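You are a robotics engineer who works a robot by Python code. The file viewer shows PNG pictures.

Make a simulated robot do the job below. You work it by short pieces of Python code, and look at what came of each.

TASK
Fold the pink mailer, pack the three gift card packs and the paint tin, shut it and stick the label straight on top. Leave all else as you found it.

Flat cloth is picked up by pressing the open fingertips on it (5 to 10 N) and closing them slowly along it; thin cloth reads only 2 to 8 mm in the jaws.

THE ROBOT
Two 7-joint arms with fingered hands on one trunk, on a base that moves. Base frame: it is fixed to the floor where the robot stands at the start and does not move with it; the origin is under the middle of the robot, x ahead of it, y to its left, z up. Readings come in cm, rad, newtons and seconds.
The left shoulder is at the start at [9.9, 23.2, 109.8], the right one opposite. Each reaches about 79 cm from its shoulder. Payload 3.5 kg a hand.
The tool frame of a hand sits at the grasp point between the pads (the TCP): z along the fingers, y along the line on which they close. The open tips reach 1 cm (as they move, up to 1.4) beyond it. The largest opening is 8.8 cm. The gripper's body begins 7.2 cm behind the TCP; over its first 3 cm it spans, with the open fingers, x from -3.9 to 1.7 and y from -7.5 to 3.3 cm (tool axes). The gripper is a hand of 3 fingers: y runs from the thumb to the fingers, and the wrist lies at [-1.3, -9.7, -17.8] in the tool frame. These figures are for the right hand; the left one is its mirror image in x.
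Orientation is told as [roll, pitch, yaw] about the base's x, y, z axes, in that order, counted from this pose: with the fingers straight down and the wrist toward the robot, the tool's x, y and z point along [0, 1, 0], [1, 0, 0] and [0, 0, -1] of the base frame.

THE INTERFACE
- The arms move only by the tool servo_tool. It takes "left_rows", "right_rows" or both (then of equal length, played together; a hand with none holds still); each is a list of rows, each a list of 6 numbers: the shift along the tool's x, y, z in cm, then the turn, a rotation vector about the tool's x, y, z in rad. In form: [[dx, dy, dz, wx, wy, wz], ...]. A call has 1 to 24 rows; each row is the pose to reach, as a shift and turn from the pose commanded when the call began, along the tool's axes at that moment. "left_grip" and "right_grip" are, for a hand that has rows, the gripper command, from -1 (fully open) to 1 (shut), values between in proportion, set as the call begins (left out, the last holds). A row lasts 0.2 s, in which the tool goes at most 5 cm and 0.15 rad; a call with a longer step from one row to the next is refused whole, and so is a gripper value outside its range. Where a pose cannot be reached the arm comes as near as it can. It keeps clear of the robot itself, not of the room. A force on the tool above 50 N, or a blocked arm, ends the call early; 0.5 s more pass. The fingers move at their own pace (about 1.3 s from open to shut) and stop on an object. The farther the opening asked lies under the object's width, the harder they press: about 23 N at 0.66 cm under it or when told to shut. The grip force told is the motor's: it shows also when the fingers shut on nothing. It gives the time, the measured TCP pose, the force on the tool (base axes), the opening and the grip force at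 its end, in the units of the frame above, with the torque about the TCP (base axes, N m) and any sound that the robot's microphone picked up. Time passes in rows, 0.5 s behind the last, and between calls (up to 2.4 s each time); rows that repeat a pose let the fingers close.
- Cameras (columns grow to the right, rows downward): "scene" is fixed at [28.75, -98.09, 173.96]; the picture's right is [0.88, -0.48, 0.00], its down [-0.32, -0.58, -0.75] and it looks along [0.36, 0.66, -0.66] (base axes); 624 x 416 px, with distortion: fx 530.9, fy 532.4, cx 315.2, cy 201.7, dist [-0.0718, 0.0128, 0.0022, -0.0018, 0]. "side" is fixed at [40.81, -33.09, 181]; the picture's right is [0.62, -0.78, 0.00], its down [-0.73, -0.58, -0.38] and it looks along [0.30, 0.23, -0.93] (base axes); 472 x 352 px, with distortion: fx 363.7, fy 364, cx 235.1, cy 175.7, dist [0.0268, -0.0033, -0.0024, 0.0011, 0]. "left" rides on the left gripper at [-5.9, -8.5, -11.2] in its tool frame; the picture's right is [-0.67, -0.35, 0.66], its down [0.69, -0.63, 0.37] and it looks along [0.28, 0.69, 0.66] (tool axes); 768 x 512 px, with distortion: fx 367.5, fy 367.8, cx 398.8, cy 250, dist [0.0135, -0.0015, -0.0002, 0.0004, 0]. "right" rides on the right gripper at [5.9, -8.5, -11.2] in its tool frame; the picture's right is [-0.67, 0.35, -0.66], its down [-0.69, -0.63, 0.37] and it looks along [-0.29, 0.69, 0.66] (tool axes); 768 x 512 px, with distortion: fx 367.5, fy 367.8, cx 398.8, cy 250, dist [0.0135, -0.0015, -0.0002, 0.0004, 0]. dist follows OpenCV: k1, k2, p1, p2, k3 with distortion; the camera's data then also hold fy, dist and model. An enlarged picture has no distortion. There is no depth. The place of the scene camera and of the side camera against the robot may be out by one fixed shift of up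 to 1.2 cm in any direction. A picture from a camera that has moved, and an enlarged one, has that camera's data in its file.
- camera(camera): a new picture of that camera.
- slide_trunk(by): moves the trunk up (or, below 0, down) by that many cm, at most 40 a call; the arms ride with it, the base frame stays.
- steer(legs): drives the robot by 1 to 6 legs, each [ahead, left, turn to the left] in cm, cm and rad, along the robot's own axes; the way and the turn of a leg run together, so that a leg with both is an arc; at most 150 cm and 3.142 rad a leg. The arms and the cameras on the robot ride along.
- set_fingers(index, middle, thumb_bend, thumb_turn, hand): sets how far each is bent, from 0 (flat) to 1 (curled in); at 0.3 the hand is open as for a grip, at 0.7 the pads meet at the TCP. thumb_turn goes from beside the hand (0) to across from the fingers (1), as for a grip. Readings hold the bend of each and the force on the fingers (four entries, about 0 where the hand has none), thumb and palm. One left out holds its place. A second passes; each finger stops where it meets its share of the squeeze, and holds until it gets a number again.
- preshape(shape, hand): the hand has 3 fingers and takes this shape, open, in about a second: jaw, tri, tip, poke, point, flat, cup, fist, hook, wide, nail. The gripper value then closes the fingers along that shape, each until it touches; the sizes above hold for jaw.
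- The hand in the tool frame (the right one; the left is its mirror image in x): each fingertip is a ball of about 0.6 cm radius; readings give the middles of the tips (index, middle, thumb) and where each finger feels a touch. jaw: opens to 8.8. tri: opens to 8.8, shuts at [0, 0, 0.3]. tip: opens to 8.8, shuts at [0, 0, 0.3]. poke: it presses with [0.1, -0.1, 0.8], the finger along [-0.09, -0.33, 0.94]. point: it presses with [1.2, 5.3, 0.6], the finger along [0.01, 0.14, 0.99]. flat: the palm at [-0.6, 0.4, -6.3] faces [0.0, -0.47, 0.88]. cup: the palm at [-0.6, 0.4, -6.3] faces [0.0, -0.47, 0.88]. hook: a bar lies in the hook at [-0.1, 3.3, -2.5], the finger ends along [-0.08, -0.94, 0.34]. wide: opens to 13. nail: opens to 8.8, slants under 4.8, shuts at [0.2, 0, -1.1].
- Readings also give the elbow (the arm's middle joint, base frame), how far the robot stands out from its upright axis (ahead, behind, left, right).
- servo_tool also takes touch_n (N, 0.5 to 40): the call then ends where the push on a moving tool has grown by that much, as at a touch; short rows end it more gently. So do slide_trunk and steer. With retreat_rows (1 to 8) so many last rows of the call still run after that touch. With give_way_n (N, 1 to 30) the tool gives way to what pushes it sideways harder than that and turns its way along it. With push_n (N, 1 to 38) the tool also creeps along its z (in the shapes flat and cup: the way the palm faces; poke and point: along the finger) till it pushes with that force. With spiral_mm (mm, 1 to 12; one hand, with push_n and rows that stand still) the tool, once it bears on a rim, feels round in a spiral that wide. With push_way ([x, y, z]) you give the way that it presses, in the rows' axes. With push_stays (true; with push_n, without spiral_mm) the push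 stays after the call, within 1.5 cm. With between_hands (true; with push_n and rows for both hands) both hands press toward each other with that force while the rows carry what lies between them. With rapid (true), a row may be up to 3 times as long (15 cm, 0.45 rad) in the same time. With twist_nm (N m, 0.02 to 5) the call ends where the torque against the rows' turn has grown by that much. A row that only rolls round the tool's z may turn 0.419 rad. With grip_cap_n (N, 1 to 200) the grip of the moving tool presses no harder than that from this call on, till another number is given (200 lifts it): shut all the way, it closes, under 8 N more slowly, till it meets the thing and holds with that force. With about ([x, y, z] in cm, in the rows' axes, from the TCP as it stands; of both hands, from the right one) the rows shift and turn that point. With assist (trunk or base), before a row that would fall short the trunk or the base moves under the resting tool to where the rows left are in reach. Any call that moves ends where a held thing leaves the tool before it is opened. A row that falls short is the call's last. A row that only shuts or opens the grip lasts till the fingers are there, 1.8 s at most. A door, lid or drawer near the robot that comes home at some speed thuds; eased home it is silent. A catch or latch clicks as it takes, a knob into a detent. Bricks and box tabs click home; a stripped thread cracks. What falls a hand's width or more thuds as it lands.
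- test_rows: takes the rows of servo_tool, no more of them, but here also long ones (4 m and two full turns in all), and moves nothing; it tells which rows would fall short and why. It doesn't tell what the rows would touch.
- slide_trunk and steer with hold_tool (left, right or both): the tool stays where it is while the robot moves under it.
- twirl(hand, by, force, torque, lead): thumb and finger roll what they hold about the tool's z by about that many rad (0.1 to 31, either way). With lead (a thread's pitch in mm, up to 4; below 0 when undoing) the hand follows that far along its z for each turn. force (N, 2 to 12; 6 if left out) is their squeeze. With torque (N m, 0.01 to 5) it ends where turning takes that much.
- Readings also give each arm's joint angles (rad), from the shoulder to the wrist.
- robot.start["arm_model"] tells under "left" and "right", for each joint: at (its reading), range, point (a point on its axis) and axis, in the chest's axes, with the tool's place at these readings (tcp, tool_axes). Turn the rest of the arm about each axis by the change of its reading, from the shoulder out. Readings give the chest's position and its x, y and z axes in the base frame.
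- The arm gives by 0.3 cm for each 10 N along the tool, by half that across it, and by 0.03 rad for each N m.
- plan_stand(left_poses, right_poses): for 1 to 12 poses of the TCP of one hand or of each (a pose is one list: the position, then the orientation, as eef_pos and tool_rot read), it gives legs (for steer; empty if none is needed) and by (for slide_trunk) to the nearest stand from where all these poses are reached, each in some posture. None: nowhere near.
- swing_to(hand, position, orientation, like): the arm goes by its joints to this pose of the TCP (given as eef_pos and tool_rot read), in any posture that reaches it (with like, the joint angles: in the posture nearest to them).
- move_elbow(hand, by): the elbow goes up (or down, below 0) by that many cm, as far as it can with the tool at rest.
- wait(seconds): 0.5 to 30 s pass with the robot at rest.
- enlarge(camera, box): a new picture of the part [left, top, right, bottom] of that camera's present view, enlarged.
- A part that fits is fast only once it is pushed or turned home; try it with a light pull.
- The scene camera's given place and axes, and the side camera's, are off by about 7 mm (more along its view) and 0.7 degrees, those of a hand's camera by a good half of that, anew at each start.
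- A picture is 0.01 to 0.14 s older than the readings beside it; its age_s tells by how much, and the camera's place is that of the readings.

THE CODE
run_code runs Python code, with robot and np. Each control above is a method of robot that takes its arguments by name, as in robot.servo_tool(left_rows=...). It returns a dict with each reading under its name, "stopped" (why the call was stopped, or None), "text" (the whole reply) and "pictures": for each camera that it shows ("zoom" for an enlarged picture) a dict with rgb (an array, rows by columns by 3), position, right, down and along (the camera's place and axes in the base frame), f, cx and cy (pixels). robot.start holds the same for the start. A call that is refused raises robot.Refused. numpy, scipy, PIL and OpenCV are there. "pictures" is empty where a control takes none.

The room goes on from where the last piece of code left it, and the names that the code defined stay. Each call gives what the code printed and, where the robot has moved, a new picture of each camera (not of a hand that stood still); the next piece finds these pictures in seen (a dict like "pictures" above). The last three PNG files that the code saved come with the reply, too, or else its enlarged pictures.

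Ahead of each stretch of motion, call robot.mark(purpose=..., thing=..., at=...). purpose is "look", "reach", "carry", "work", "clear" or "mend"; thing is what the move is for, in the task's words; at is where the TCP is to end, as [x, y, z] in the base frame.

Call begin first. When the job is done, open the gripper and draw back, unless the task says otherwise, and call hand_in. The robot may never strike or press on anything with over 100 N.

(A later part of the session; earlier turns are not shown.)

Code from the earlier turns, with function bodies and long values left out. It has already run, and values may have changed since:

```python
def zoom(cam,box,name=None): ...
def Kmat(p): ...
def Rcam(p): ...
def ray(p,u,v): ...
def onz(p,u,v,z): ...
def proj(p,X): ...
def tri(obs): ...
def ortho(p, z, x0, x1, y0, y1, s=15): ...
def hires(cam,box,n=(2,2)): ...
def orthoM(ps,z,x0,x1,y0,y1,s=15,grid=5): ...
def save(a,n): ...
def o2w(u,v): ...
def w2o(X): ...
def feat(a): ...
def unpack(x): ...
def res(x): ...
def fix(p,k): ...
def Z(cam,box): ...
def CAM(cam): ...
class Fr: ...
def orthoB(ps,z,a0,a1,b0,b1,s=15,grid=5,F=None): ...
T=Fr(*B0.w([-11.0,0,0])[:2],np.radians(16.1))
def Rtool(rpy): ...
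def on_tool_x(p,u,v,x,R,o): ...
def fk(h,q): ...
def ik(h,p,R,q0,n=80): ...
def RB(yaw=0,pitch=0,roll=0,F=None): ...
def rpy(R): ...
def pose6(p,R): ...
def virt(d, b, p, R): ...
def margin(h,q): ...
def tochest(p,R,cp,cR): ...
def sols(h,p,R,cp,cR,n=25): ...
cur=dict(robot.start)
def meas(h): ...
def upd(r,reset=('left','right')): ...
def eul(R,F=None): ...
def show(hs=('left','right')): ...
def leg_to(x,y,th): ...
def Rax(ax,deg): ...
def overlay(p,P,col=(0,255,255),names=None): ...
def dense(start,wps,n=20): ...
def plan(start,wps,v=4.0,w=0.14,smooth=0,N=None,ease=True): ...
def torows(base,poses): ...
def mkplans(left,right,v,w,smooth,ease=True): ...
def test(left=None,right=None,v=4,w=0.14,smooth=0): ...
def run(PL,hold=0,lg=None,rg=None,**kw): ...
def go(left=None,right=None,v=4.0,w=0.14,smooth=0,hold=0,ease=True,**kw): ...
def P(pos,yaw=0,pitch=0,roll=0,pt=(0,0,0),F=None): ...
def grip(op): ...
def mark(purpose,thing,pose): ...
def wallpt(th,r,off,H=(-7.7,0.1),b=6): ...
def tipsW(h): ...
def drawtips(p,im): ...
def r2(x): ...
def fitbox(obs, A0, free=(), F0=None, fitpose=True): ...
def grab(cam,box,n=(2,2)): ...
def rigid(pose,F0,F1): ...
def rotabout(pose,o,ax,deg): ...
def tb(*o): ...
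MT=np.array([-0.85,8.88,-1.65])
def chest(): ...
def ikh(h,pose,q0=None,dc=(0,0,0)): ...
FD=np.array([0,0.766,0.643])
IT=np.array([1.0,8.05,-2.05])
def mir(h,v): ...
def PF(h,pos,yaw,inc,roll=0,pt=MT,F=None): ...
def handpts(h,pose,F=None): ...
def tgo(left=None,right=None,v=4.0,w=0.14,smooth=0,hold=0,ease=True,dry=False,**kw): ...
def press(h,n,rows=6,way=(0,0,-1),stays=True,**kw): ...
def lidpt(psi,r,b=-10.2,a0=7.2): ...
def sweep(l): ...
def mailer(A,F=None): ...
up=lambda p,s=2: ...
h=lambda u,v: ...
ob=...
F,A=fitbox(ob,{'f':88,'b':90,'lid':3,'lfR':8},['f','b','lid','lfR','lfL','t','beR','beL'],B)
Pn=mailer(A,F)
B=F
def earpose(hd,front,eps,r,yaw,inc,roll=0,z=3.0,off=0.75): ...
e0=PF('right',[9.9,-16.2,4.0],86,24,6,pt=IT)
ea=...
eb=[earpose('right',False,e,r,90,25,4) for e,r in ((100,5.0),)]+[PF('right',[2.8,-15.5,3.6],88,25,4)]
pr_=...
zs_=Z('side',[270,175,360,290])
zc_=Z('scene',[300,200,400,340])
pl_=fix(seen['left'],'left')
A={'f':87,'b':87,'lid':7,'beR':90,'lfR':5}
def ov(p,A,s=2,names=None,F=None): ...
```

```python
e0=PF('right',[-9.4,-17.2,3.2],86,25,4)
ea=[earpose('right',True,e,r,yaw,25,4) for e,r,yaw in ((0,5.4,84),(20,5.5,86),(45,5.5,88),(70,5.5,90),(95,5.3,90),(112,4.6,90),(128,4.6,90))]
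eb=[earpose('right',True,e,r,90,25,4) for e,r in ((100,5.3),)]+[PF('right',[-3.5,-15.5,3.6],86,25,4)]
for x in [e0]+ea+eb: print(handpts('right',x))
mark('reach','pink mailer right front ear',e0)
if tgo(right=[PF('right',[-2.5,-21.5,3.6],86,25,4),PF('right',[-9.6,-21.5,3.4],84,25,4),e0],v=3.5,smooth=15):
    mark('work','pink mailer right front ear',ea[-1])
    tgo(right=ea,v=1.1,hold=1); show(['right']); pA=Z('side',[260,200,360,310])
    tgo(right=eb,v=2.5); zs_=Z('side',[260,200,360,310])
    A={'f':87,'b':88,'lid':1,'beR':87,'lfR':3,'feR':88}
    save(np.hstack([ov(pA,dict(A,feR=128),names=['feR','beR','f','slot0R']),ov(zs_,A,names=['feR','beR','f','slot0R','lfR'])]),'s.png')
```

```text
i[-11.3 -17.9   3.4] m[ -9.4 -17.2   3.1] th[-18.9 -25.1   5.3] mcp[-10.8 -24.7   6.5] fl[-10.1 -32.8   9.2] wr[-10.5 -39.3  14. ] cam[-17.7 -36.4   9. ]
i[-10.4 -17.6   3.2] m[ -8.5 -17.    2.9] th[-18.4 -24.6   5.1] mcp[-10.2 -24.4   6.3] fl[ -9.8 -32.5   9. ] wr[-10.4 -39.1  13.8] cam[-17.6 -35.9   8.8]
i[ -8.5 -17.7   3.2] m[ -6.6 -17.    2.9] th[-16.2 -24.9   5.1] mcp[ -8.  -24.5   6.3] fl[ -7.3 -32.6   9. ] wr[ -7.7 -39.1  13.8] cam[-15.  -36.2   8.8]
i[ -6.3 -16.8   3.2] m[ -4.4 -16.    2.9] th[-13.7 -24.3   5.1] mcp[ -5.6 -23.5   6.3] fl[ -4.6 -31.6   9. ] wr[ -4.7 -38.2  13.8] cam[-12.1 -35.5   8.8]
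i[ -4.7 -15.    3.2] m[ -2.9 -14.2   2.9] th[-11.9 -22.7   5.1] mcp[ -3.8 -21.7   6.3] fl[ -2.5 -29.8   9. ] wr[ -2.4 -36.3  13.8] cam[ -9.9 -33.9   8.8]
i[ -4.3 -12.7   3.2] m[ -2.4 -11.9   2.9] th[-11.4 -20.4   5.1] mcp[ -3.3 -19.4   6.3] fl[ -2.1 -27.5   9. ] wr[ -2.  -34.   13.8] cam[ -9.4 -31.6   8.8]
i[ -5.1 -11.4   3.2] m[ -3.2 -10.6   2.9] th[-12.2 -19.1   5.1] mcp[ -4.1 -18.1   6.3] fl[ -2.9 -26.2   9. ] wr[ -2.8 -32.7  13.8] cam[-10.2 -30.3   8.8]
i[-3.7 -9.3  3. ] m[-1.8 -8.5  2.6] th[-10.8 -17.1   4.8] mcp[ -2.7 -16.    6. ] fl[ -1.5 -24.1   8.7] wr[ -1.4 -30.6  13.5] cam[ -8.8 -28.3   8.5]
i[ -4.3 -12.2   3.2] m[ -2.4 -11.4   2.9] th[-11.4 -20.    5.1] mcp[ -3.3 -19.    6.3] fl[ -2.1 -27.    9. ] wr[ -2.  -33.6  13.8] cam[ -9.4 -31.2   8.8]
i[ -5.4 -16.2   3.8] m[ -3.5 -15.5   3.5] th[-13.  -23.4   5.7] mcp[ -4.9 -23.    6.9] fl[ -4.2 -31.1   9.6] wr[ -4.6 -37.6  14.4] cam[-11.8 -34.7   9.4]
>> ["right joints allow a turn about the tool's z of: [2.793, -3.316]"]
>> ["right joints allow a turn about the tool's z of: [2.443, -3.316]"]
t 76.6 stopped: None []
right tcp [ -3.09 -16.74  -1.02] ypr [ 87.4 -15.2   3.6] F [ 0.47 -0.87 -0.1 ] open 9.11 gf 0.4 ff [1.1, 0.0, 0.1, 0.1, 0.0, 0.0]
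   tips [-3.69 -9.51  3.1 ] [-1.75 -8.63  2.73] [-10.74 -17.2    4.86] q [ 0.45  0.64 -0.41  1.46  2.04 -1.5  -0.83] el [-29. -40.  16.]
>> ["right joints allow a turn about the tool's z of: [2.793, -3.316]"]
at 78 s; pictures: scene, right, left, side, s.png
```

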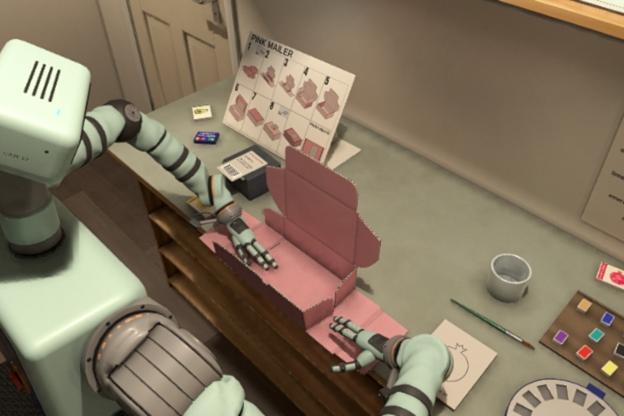

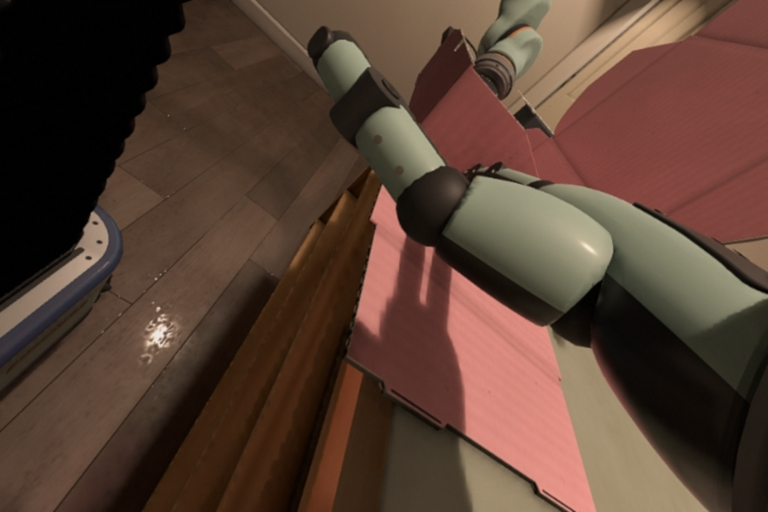

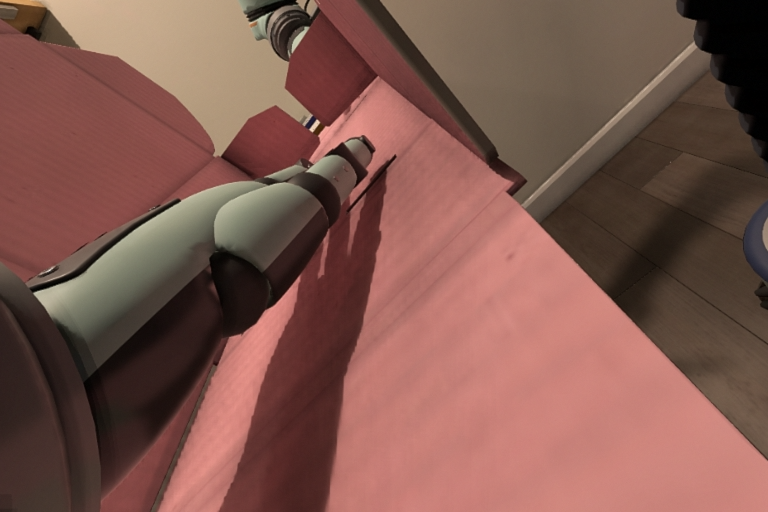

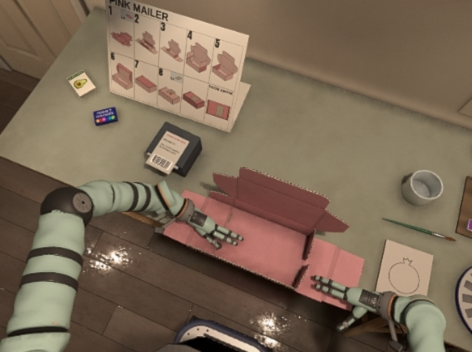

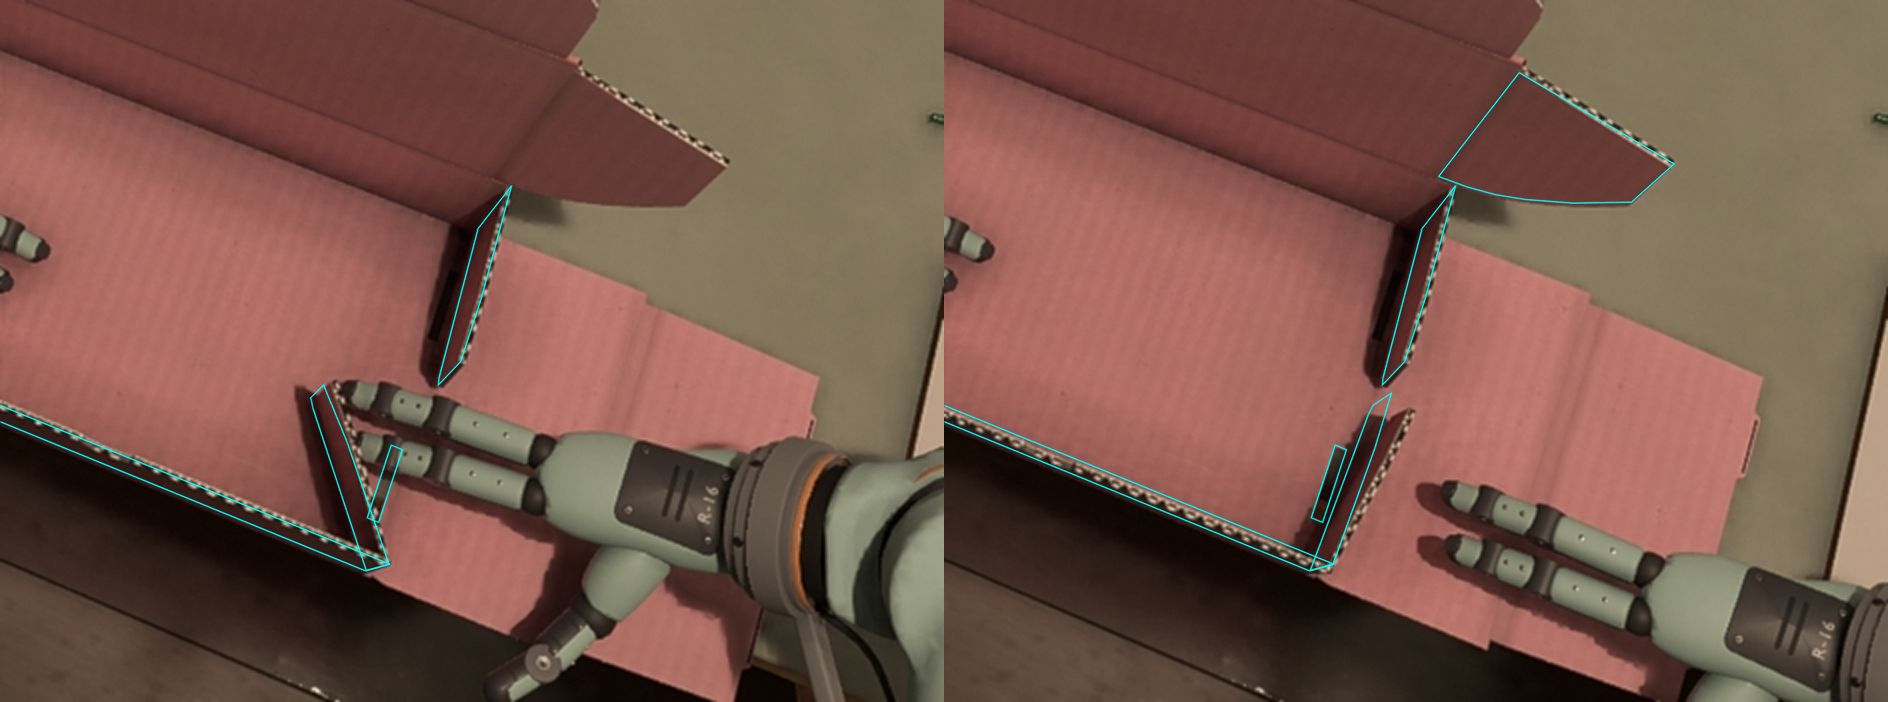

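```python
def wingpt(s,phi,r,a,off=0.72):
    t=np.radians(phi); return [a,s*(11.9+r*np.cos(t)+off*np.sin(t)),0.1+r*np.sin(t)-off*np.cos(t)]
def rollpt(s,g,d,a,off=0.72):
    t=np.radians(g); x=0.7*np.sin(t/2)+d*np.sin(t)-off*np.cos(t); z=7.45+0.7*np.cos(t/2)+d*np.cos(t)+off*np.sin(t)
    return [a,s*(11.9-x),z]
u0=PF('right',[-8,-22,4],66,18,0); u1=PF('right',[-10.3,-26.5,0.5],52,13,0); u2=PF('right',[-8.8,-26.3,-1.7],50,12,0); u3=PF('right',[-6.0,-24.0,-1.6],50,12,0)
for x in (u0,u1,u2,u3): print(handpts('right',x,T))
up_=[PF('right',wingpt(-1,ph,r,a),yaw,inc,0) for ph,r,a,yaw,inc in ((10,12.2,-5.9,50,12),(25,12.3,-4.5,55,16),(45,12.5,-2.5,68,24),(65,12.5,-0.8,82,30),(80,12.5,-0.2,88,33),(92,12.5,0,90,35))]
ro=[PF('right',rollpt(-1,g,d,0),90,inc,0) for g,d,inc in ((30,5.0,37),(60,5.6,39),(88,6.5,40))]+[P([-0.85,-11.5,3.5],90,2)]
print(tgo(right=[u0,u1,u2,u3]+up_+ro,dry=True))
mark('reach','pink mailer right side wall',u3)
if tgo(right=[u0,u1,u2],v=3.5,smooth=15):
    upd(robot.set_fingers(hand='right',index=0,middle=0,thumb_bend=0.66,thumb_turn=1.0),reset=()); print(cur['right_fingertips'],cur['right_bend'])
    show(['right']); pr_=CAM('right'); save(drawtips(pr_,overlay(pr_,mailer(A),names=['iR','sR'])),'r.png')
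    for x in [u3]+up_+ro: print(handpts('right',x))
```

```text
i[ -5.2 -21.4   4. ] m[ -3.1 -21.3   3.9] th[-14.8 -26.    4.4] mcp[ -7.1 -28.2   6.3] fl[ -9.2 -36.4   8.1] wr[-12.  -42.9  12. ] cam[-17.5 -37.4   6.9]
i[ -7.4 -25.4   0.5] m[ -5.4 -25.8   0.4] th[-17.9 -27.6   0.2] mcp[-11.  -31.7   2.1] fl[-15.1 -39.2   3.2] wr[-19.6 -45.1   6.5] cam[-23.3 -38.1   1.6]
i[ -5.9 -25.1  -1.8] m[ -3.9 -25.6  -1.8] th[-16.4 -26.9  -2.2] mcp[ -9.7 -31.3  -0.3] fl[-14.1 -38.7   0.7] wr[-18.8 -44.4   3.8] cam[-22.3 -37.3  -1. ]
i[ -3.1 -22.8  -1.7] m[ -1.1 -23.3  -1.7] th[-13.6 -24.6  -2.1] mcp[ -7.  -29.   -0.2] fl[-11.3 -36.4   0.8] wr[-16.1 -42.1   3.9] cam[-19.5 -35.   -0.9]
18 rows; every row is in reach
True
>> ["right joints allow a turn about the tool's z of: [1.396, -6.283]"]
[[0.96, 8.09, -2.0], [-0.88, 8.86, -1.53], [5.66, -0.92, -1.46]] [0.0, 0.01, 0.71, 0.32]
t 80.7 stopped: None []
right tcp [-13.79 -31.32  -7.37] ypr [ 50.2 -28.2   0.1] F [-0.51  0.05 -0.4 ] open 8.61 gf 0.0 ff [0.0, 0.1, 0.0, 0.0, 0.0, 0.0]
   tips [-10.57 -25.95  -1.78] [ -8.58 -26.43  -1.84] [-19.1  -28.86  -6.51] q [-0.26  0.54  0.1   1.61  2.1  -1.13 -1.29] el [-50. -40.  14.]
i[ -7.9 -23.5  -1.7] m[ -6.  -24.   -1.7] th[-16.5 -26.4  -6.4] mcp[-11.9 -29.7  -0.2] fl[-16.3 -36.9   0.8] wr[-21.1 -42.7   3.9] cam[-24.4 -35.5  -0.9]
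i[ -7.8 -23.5   1.4] m[ -5.9 -24.    1.4] th[-16.4 -26.4  -3.3] mcp[-11.8 -29.7   2.9] fl[-16.2 -37.    3.9] wr[-21.  -42.7   7. ] cam[-24.3 -35.5   2.3]
i[ -6.5 -23.    4.6] m[ -4.5 -23.3   4.5] th[-14.9 -26.9   0.5] mcp[ -9.8 -29.4   6.6] fl[-13.5 -37.    8.2] wr[-17.6 -42.9  11.8] cam[-21.8 -36.3   6.8]
i[ -4.5 -21.4   8.5] m[ -2.5 -21.2   8.3] th[-12.  -27.5   5.5] mcp[ -6.1 -28.   11.5] fl[ -8.  -35.9  14.2] wr[-10.4 -42.1  18.8] cam[-16.3 -37.3  13.5]
i[ -2.7 -18.4  11.3] m[ -0.8 -17.8  11. ] th[ -8.6 -26.5   9.2] mcp[ -2.7 -24.9  15. ] fl[ -2.4 -32.7  18.5] wr[ -3.3 -38.8  23.8] cam[-10.2 -36.1  18.2]
i[ -2.  -15.5  12.5] m[ -0.2 -14.8  12.2] th[ -7.  -24.3  10.9] mcp[ -1.3 -21.8  16.5] fl[ -0.3 -29.4  20.4] wr[ -0.5 -35.2  26.1] cam[ -7.6 -33.5  20.4]
i[ -1.8 -13.   12.9] m[  0.  -12.2  12.5] th[ -6.5 -21.9  11.6] mcp[ -0.9 -19.1  17.1] fl[  0.4 -26.5  21.3] wr[  0.4 -32.1  27.1] cam[ -6.8 -30.9  21.4]
i[ -1.8 -10.6  13.1] m[ 0.  -9.9 12.7] th[ -6.5 -19.6  12.1] mcp[ -0.8 -16.6  17.5] fl[  0.5 -23.8  21.9] wr[  0.5 -29.2  28. ] cam[ -6.7 -28.2  22.2]
i[-1.8 -7.9 11.8] m[ 0.  -7.1 11.4] th[ -6.5 -16.9  11.1] mcp[ -0.9 -13.6  16.4] fl[  0.5 -20.7  21.1] wr[  0.4 -25.9  27.3] cam[ -6.8 -25.1  21.5]
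i[-1.8 -5.7  9.2] m[ 0.  -5.   8.8] th[ -6.5 -14.7   8.7] mcp[ -0.9 -11.4  13.9] fl[  0.4 -18.4  18.7] wr[  0.5 -23.5  25. ] cam[ -6.8 -22.8  19.2]
i[-1.8 -3.3  5.2] m[ 0.  -2.6  4.7] th[ -6.5 -12.4   5. ] mcp[-0.8 -8.9 10.1] fl[  0.4 -15.7  15.2] wr[  0.4 -20.6  21.6] cam[ -6.7 -20.1  15.8]
at 81 s; pictures: scene, right, side, r.png
```

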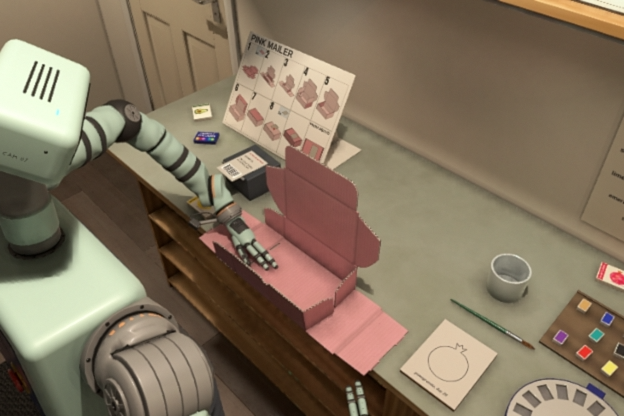

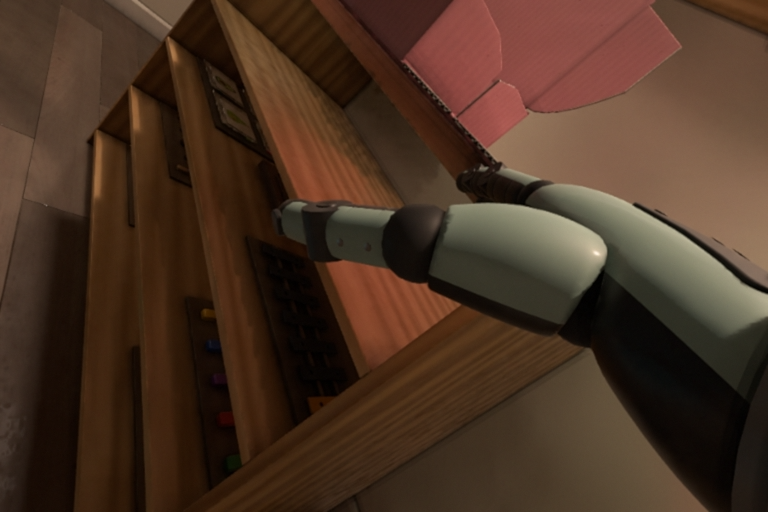

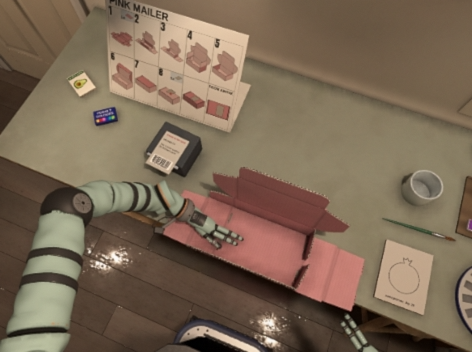

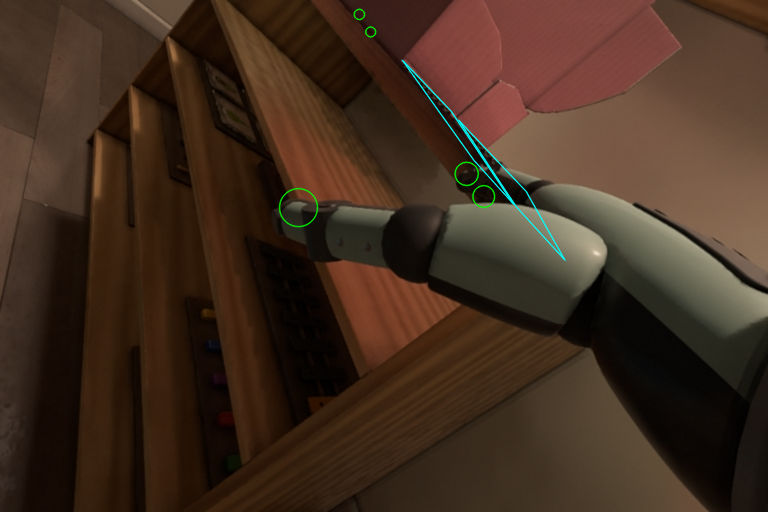

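```python
mark('work','pink mailer right side wall',up_[-1])
tgo(right=[u3]+up_[:1],v=1.3); show(); print(cur['right_fingertips'],cur['right_bend'],cur.get('right_touch'))
```

```text
>> ["right joints allow a turn about the tool's z of: [1.396, -6.109]"]
t 82.6 stopped: None []
left tcp [-1.35 14.09 -3.75] ypr [-90.6 -18.3   0.2] F [-0.88 -0.15 14.4 ] open 8.06 gf 0.1 ff [1.7, 12.2, 0.0, 0.0, 0.1, 0.1]
   tips [-2.4   6.99  0.8 ] [-0.5   6.09  0.59] [-4.83 10.82  1.43] q [ 1.38  0.77 -2.18  1.26  0.21  0.84  0.49] el [-14.  37.  34.]
right tcp [-10.99 -29.    -4.08] ypr [ 50.2 -28.2   0. ] F [0.  0.  0.8] open 8.7 gf 0.0 ff [0.5, 0.2, 0.0, 0.0, 0.0, 0.0]
   tips [ -7.77 -23.63   1.5 ] [ -5.75 -24.22   1.39] [-16.35 -26.64  -3.24] q [-0.22  0.57  0.05  1.72  2.   -1.04 -1.13] el [-49. -41.  14.]
[[0.96, 8.09, -2.0], [-0.97, 8.78, -1.5], [5.63, -1.02, -1.5]] [0.0, 0.0, 0.72, 0.29] [[0.77, 8.54, -2.36], None, None]
at 83 s; pictures: scene, right, side
```

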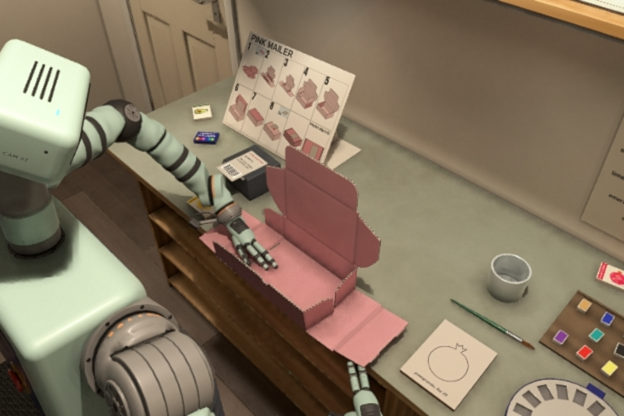

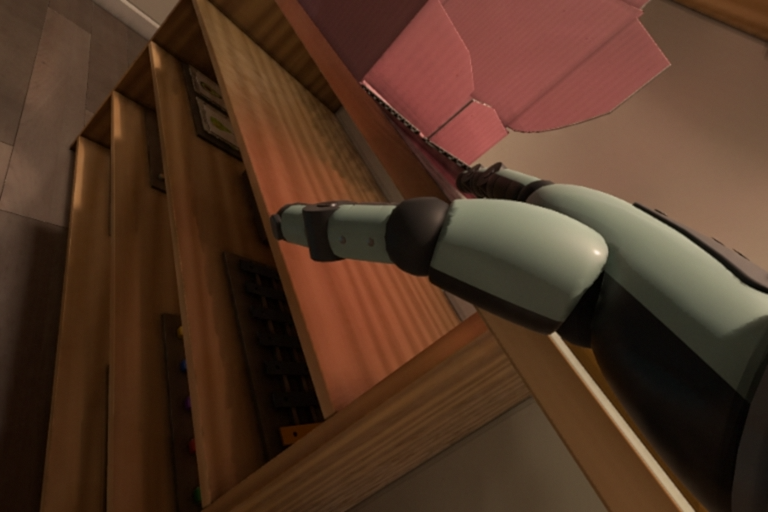

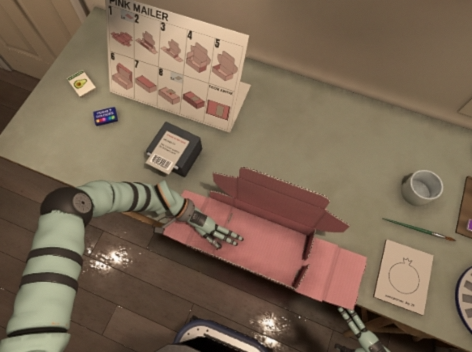

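```python
r=robot.set_fingers(hand='right',thumb_bend=0.66,thumb_turn=1.0); upd(r,reset=()); print(cur['right_fingertips'],cur['right_bend'],cur['right_shape'],cur['right_finger forces']); print([l for l in r['text'].split('\n') if not l.startswith(('left_','right_'))])
```

```text
[[0.9, 7.98, -2.1], [-1.03, 9.46, -2.51], [5.68, -1.21, -1.39]] [0.01, 0.0, 0.75, 0.31] fingers [0.0, 0.9, 0.0, 0.1, 0.1, 0.0]
['t: 83.9', 'trunk travel left (down, up): [-26.3, 19.1]', 'robot x, y, heading: [15.58, -40.62, 0.299]', 'stands out: [52.9, 25.1, 44.1, 48.4]', 'chest position: [15.81, -40.37, 118.72]', 'chest axes: [[0.9499, 0.2966, -0.0987], [-0.298, 0.9546, 0.0004], [0.0944, 0.029, 0.9951]]']
at 84 s; pictures: scene, side
```

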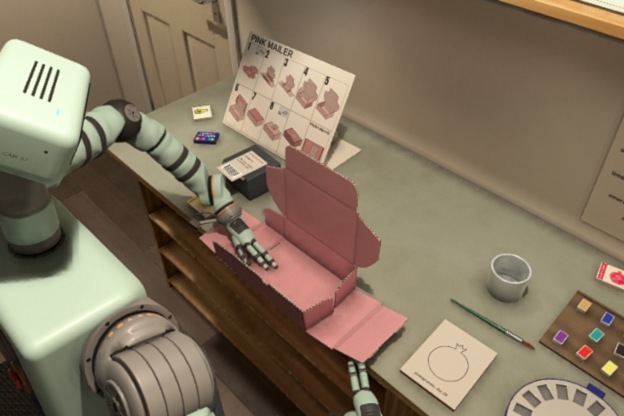

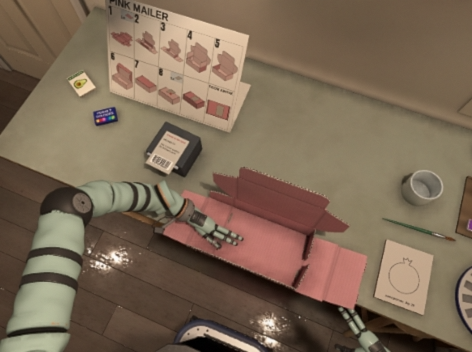

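```python
MT2=np.array([-1.0,9.4,-2.45])
up2=[PF('right',wingpt(-1,ph,r,a),yaw,inc,0,pt=MT2) for ph,r,a,yaw,inc in ((25,12.3,-4.5,55,16),(45,12.5,-2.5,68,24),(68,12.8,-0.6,84,30))]
if tgo(right=up2,v=1.3):
    show()
    upd(robot.preshape(shape='wide',hand='right'),reset=()); print(cur['right_fingertips'],cur['right_bend'])
    upd(robot.set_fingers(hand='right',thumb_bend=0.66),reset=()); print(cur['right_fingertips'],cur['right_bend']); show(['right'])
    zs_=Z('side',[240,180,400,320]); pl_=CAM('left'); save(pl_['rgb'],'l.png'); save(up(zs_),'s.png')
```

```text
>> ["right joints allow a turn about the tool's z of: [2.967, -3.491]"]
t 87.7 stopped: None []
left tcp [-1.31 14.12 -3.71] ypr [-90.5 -18.3   0.3] F [-0.02  0.63 14.5 ] open 0.0 gf 0.1 ff [3.0, 11.2, 0.0, 0.0, 0.0, 0.0]
   tips [-2.35  7.18  0.73] [-0.47  6.21  0.68] [-4.79 10.85  1.46] q [ 1.38  0.77 -2.18  1.26  0.21  0.84  0.49] el [-15.  37.  34.]
right tcp [ -2.51 -26.     7.58] ypr [ 83.8 -10.1  -0.1] F [ 0.02 -1.68 -0.2 ] open 9.22 gf 0.1 ff [0.0, 0.9, 0.0, 0.0, 0.1, 0.0]
   tips [ -2.76 -18.31  11.07] [ -0.6  -17.15  11.73] [ -7.4  -27.33   7.82] q [ 0.43  0.94 -0.3   1.65  2.19 -1.54 -0.7 ] el [-30. -47.  23.]
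[[0.56, 7.14, -1.35], [-0.84, 7.15, -1.06], [0.28, -6.99, -1.13]] [0.12, 0.15, 0.0, 0.97]
[[0.56, 7.14, -1.35], [-0.91, 6.84, -1.08], [-0.57, -2.01, 0.51]] [0.12, 0.16, 0.33, 1.0]
t 89.9 stopped: None []
right tcp [ -2.51 -26.     7.6 ] ypr [ 83.8 -10.1  -0.1] F [-0.41  0.02 -0.3 ] open 7.85 gf 0.2 ff [0.1, 0.6, 0.0, 0.1, 0.1, 0.0]
   tips [ -2.33 -19.19  10.19] [ -0.89 -19.6    9.87] [ -2.15 -27.94   6.74] q [ 0.43  0.94 -0.3   1.65  2.19 -1.54 -0.7 ] el [-30. -47.  23.]
at 90 s; pictures: scene, right, left, side, l.png, s.png
```

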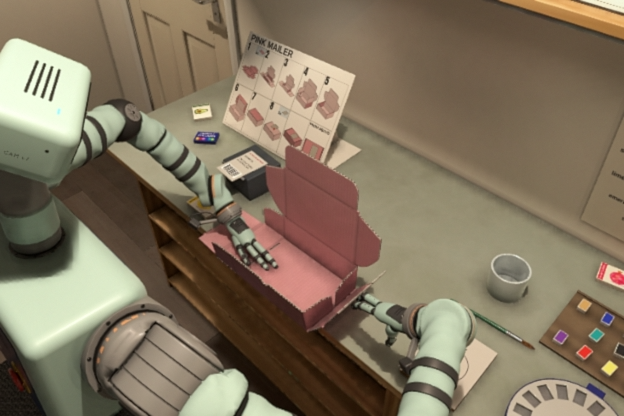

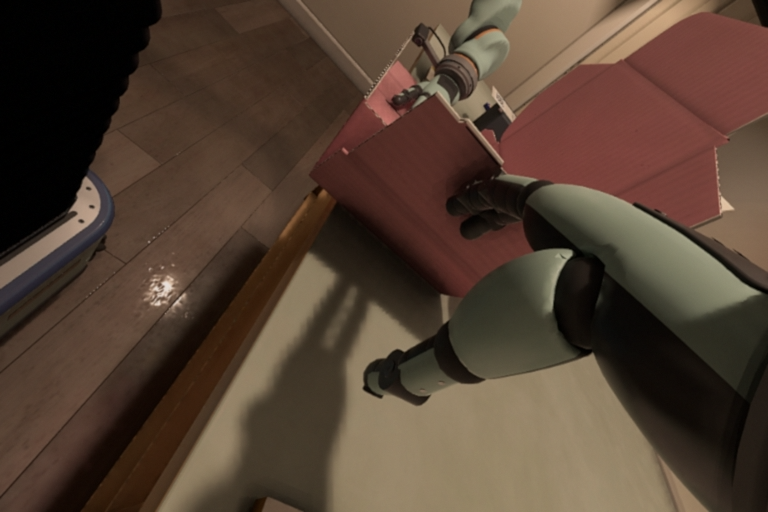

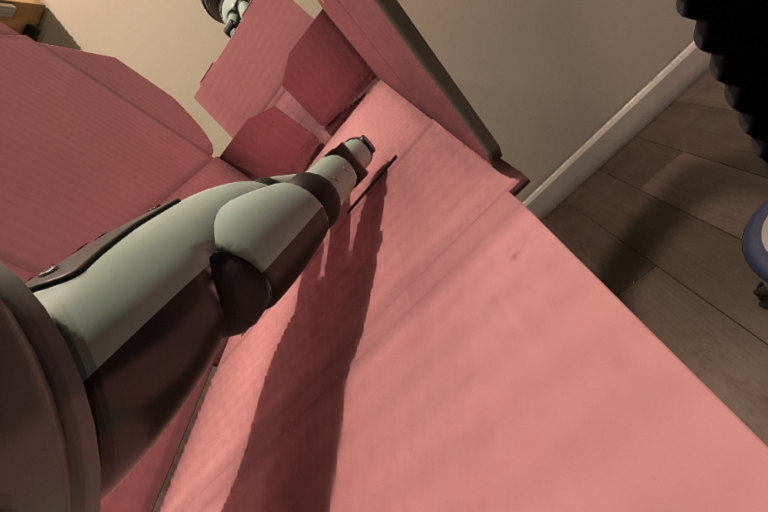

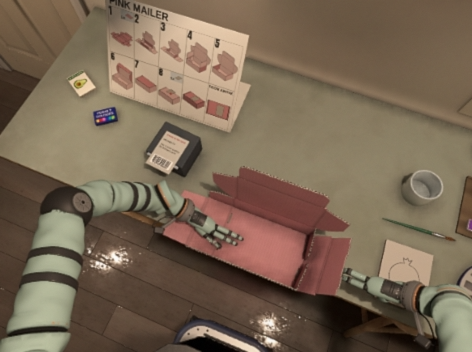

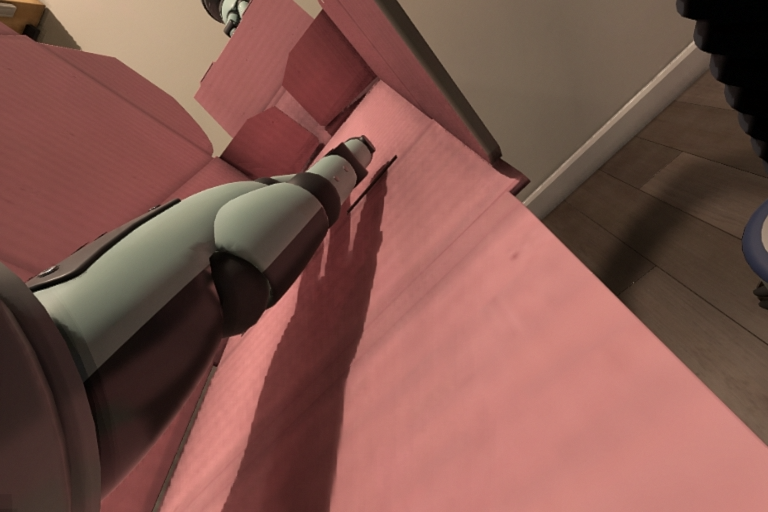

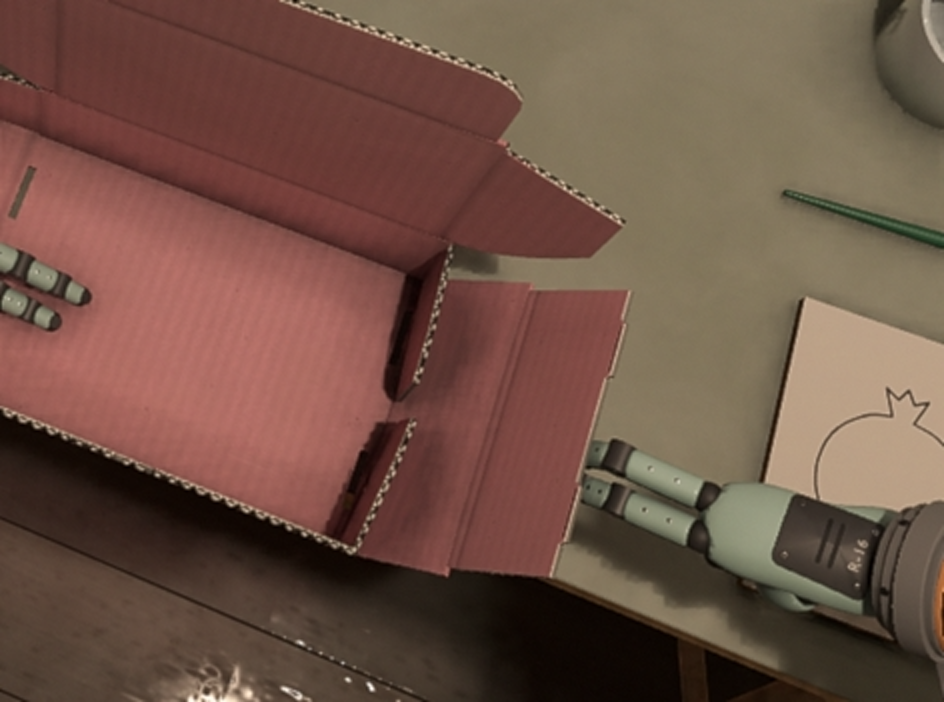

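```python
WT=np.array([-0.2,7.0,-1.2])
up3=[P(wingpt(-1,ph,r,a),yaw,pi,pt=WT) for ph,r,a,yaw,pi in ((66,12.5,-1.0,87,-9),(80,12.4,-0.6,90,-7),(92,12.2,-0.5,90,-5))]
ro=[P(rollpt(-1,g,d,-0.5),90,pi,pt=WT) for g,d,pi in ((25,4.9,-3),(50,5.5,-1),(72,6.1,0))]
for x in up3+ro: print(handpts('right',x))
mark('work','pink mailer right side wall',ro[-1])
if tgo(right=up3+ro,v=1.1):
    show(); print(cur.get('right_touch'))
    zs_=Z('side',[240,180,400,320]); zc_=Z('scene',[270,200,430,350]); pl_=CAM('left'); save(pl_['rgb'],'l.png'); save(up(zs_),'s.png'); save(up(zc_),'c.png')
```

```text
i[ -1.8 -17.5  11.4] m[ -0.3 -17.8  11.1] th[ -1.1 -26.3   8.1] mcp[ -1.5 -23.   15.9] fl[ -0.6 -30.8  19.6] wr[ -0.9 -36.8  25. ] cam[ -8.  -34.8  19.4]
i[ -1.4 -14.6  12.4] m[  0.1 -14.9  12. ] th[ -0.2 -23.5   9.4] mcp[ -0.8 -20.   17.1] fl[  0.5 -27.5  21. ] wr[  0.5 -33.4  26.6] cam[ -6.7 -32.   21. ]
i[ -1.3 -12.1  12.5] m[  0.2 -12.3  12.2] th[ -0.1 -21.    9.8] mcp[ -0.7 -17.3  17.4] fl[  0.6 -24.6  21.6] wr[  0.6 -30.3  27.4] cam[ -6.6 -29.1  21.7]
i[ -1.3 -10.2  13. ] m[  0.2 -10.5  12.8] th[ -0.1 -19.2  10.7] mcp[ -0.7 -15.2  18.1] fl[  0.6 -22.5  22.6] wr[  0.6 -27.9  28.6] cam[ -6.6 -26.9  22.8]
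i[-1.3 -7.7 12.3] m[ 0.2 -8.  12. ] th[ -0.1 -16.8  10.3] mcp[ -0.7 -12.5  17.6] fl[  0.6 -19.6  22.3] wr[  0.6 -24.8  28.5] cam[ -6.6 -24.   22.7]
i[-1.3 -5.8 10.7] m[ 0.2 -6.1 10.5] th[ -0.1 -14.9   8.9] mcp[ -0.7 -10.5  16.1] fl[  0.6 -17.5  20.9] wr[  0.6 -22.6  27.2] cam[ -6.6 -21.9  21.4]
>> ["right joints allow a turn about the tool's z of: [2.618, -3.84]"]
t 93.4 stopped: None []
left tcp [-1.21 14.28 -3.78] ypr [-90.6 -18.3   0.3] F [-0.09  0.76 13.4 ] open 8.04 gf 0.1 ff [0.0, 13.5, 0.0, 0.1, 0.0, 0.0]
   tips [-2.35  7.26  1.04] [-0.4   6.24  0.6 ] [-4.69 11.01  1.39] q [ 1.37  0.76 -2.18  1.26  0.21  0.84  0.49] el [-15.  37.  34.]
right tcp [ -0.59 -12.95   9.56] ypr [90.  -0.6 -0.2] F [ 1.27 -0.28  1.6 ] open 8.07 gf 1.5 ff [0.1, 2.0, 0.0, 0.0, 0.0, 0.0]
   tips [-1.11 -5.98 10.84] [ 0.38 -6.21 10.74] [ -0.01 -15.24   9.03] q [ 0.76  0.75 -0.59  1.7   1.93 -1.58 -0.35] el [-22. -41.  23.]
[None, [-0.73, 7.12, -0.52], None]
at 93 s; pictures: scene, right, left, side, l.png, s.png, c.png
```

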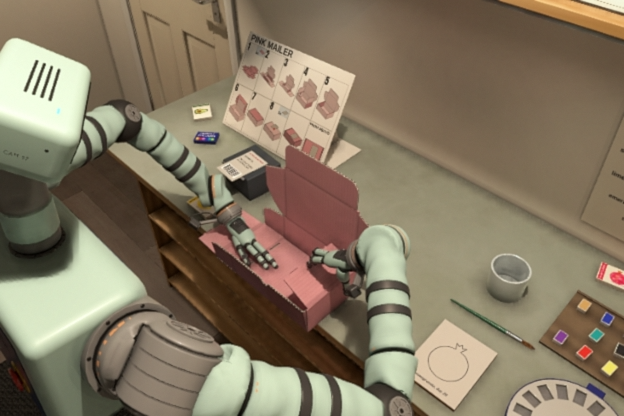

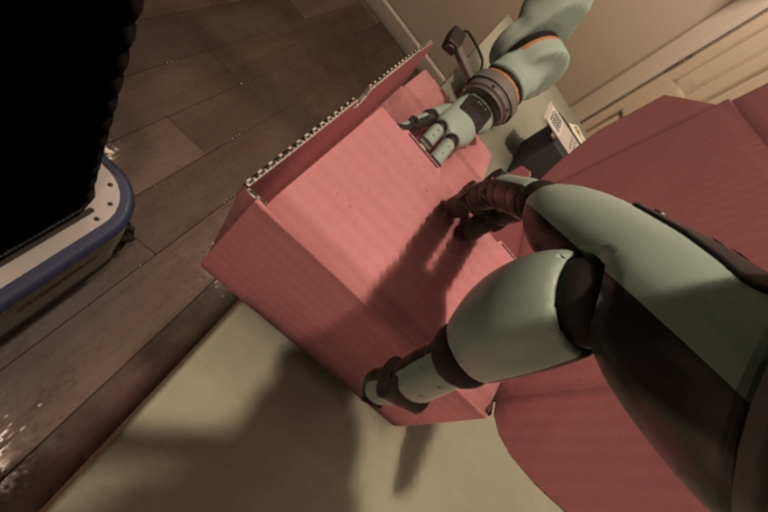

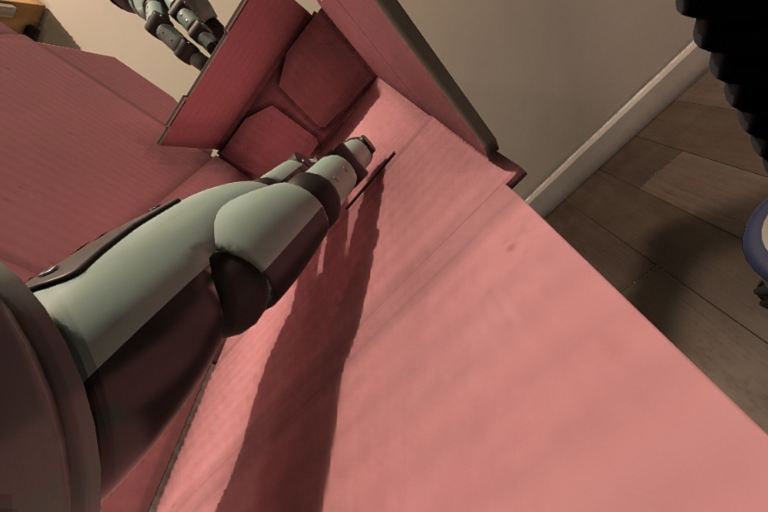

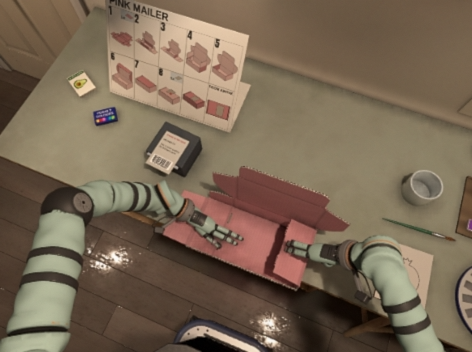

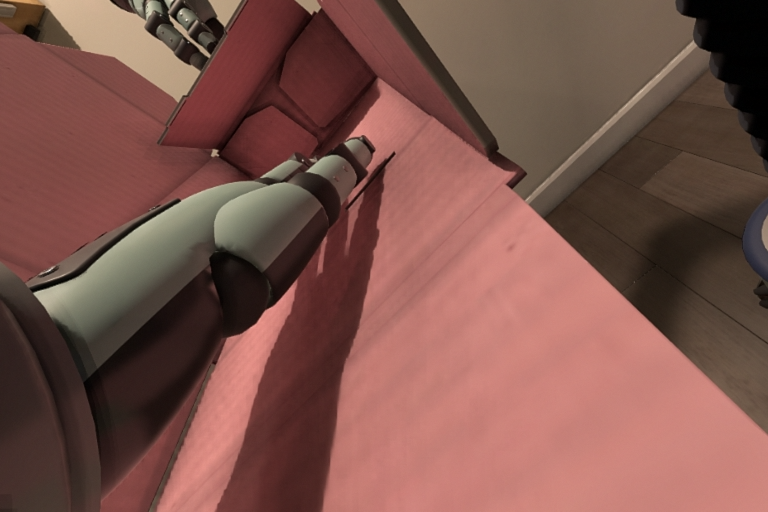

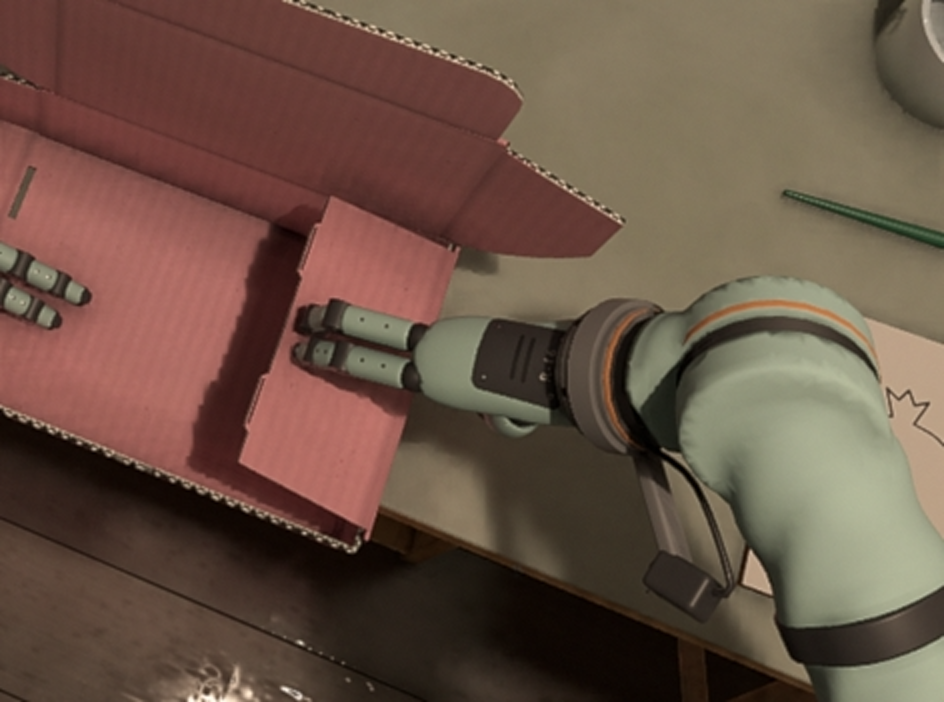

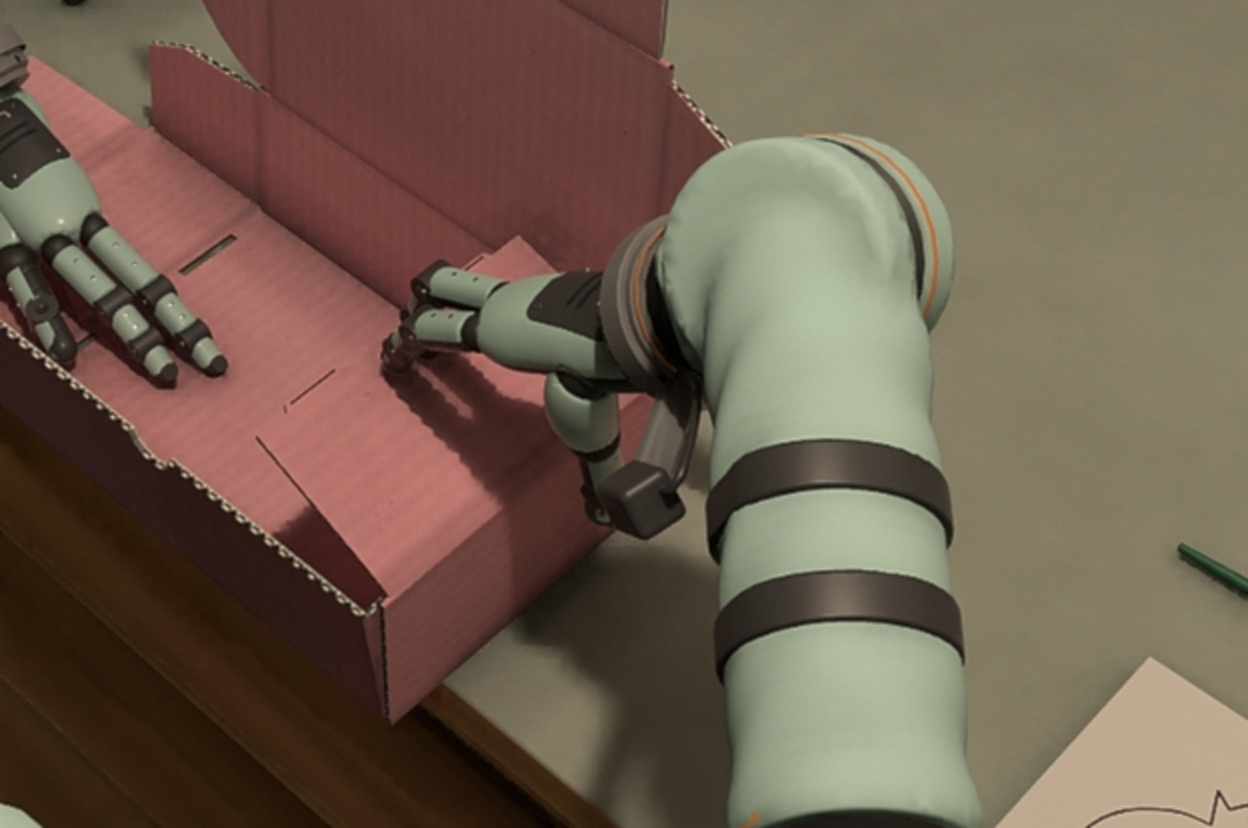

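```python
A={'f':84,'b':88,'lid':0,'beR':90,'lfR':3,'feR':90,'sR':90,'iR':70}
pr_=CAM('right'); save(overlay(pr_,mailer(A),names=['sR','stR','iR','f','feR']),'r0.png')
upd(robot.set_fingers(hand='right',index=0.3,middle=0.3),reset=()); print(cur['right_fingertips'],cur['right_bend'],cur.get('right_touch')); show()
pr_=CAM('right'); save(drawtips(pr_,overlay(pr_,mailer(dict(A,iR=92)),names=['sR','stR','iR','f','feR'])),'r.png')
pl_=CAM('left'); save(drawtips(pl_,overlay(pl_,mailer(dict(A,iR=92)),names=['sR','stR','iR','beR','feR'])),'l.png')
```

```text
[[0.54, 5.27, 0.09], [-0.89, 6.41, -0.47], [-0.38, -1.26, 0.31]] [0.27, 0.21, 0.67, 1.0] [[0.54, 5.54, 0.48], [-0.69, 6.73, 0.27], None]
t 94.8 stopped: None []
left tcp [-1.23 14.26 -3.73] ypr [-90.7 -18.3   0.3] F [-2.06  0.09 14.  ] open 8.04 gf 0.1 ff [1.0, 13.1, 0.0, 0.1, 0.0, 0.0]
   tips [-2.37  7.31  0.74] [-0.49  6.34  0.67] [-4.72 11.    1.44] q [ 1.37  0.76 -2.18  1.25  0.21  0.84  0.49] el [-15.  37.  34.]
right tcp [ -0.59 -12.9    9.61] ypr [90.1 -0.1 -0.1] F [0.03 0.1  2.9 ] open 5.17 gf 1.0 ff [0.9, 1.4, 0.0, 0.1, 0.0, 0.0]
   tips [-1.14 -7.63  9.53] [ 0.28 -6.49 10.09] [ -0.21 -14.16   9.3 ] q [ 0.76  0.75 -0.6   1.7   1.93 -1.58 -0.34] el [-21. -41.  23.]
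at 95 s; pictures: scene, right, side, r0.png, r.png, l.png
```

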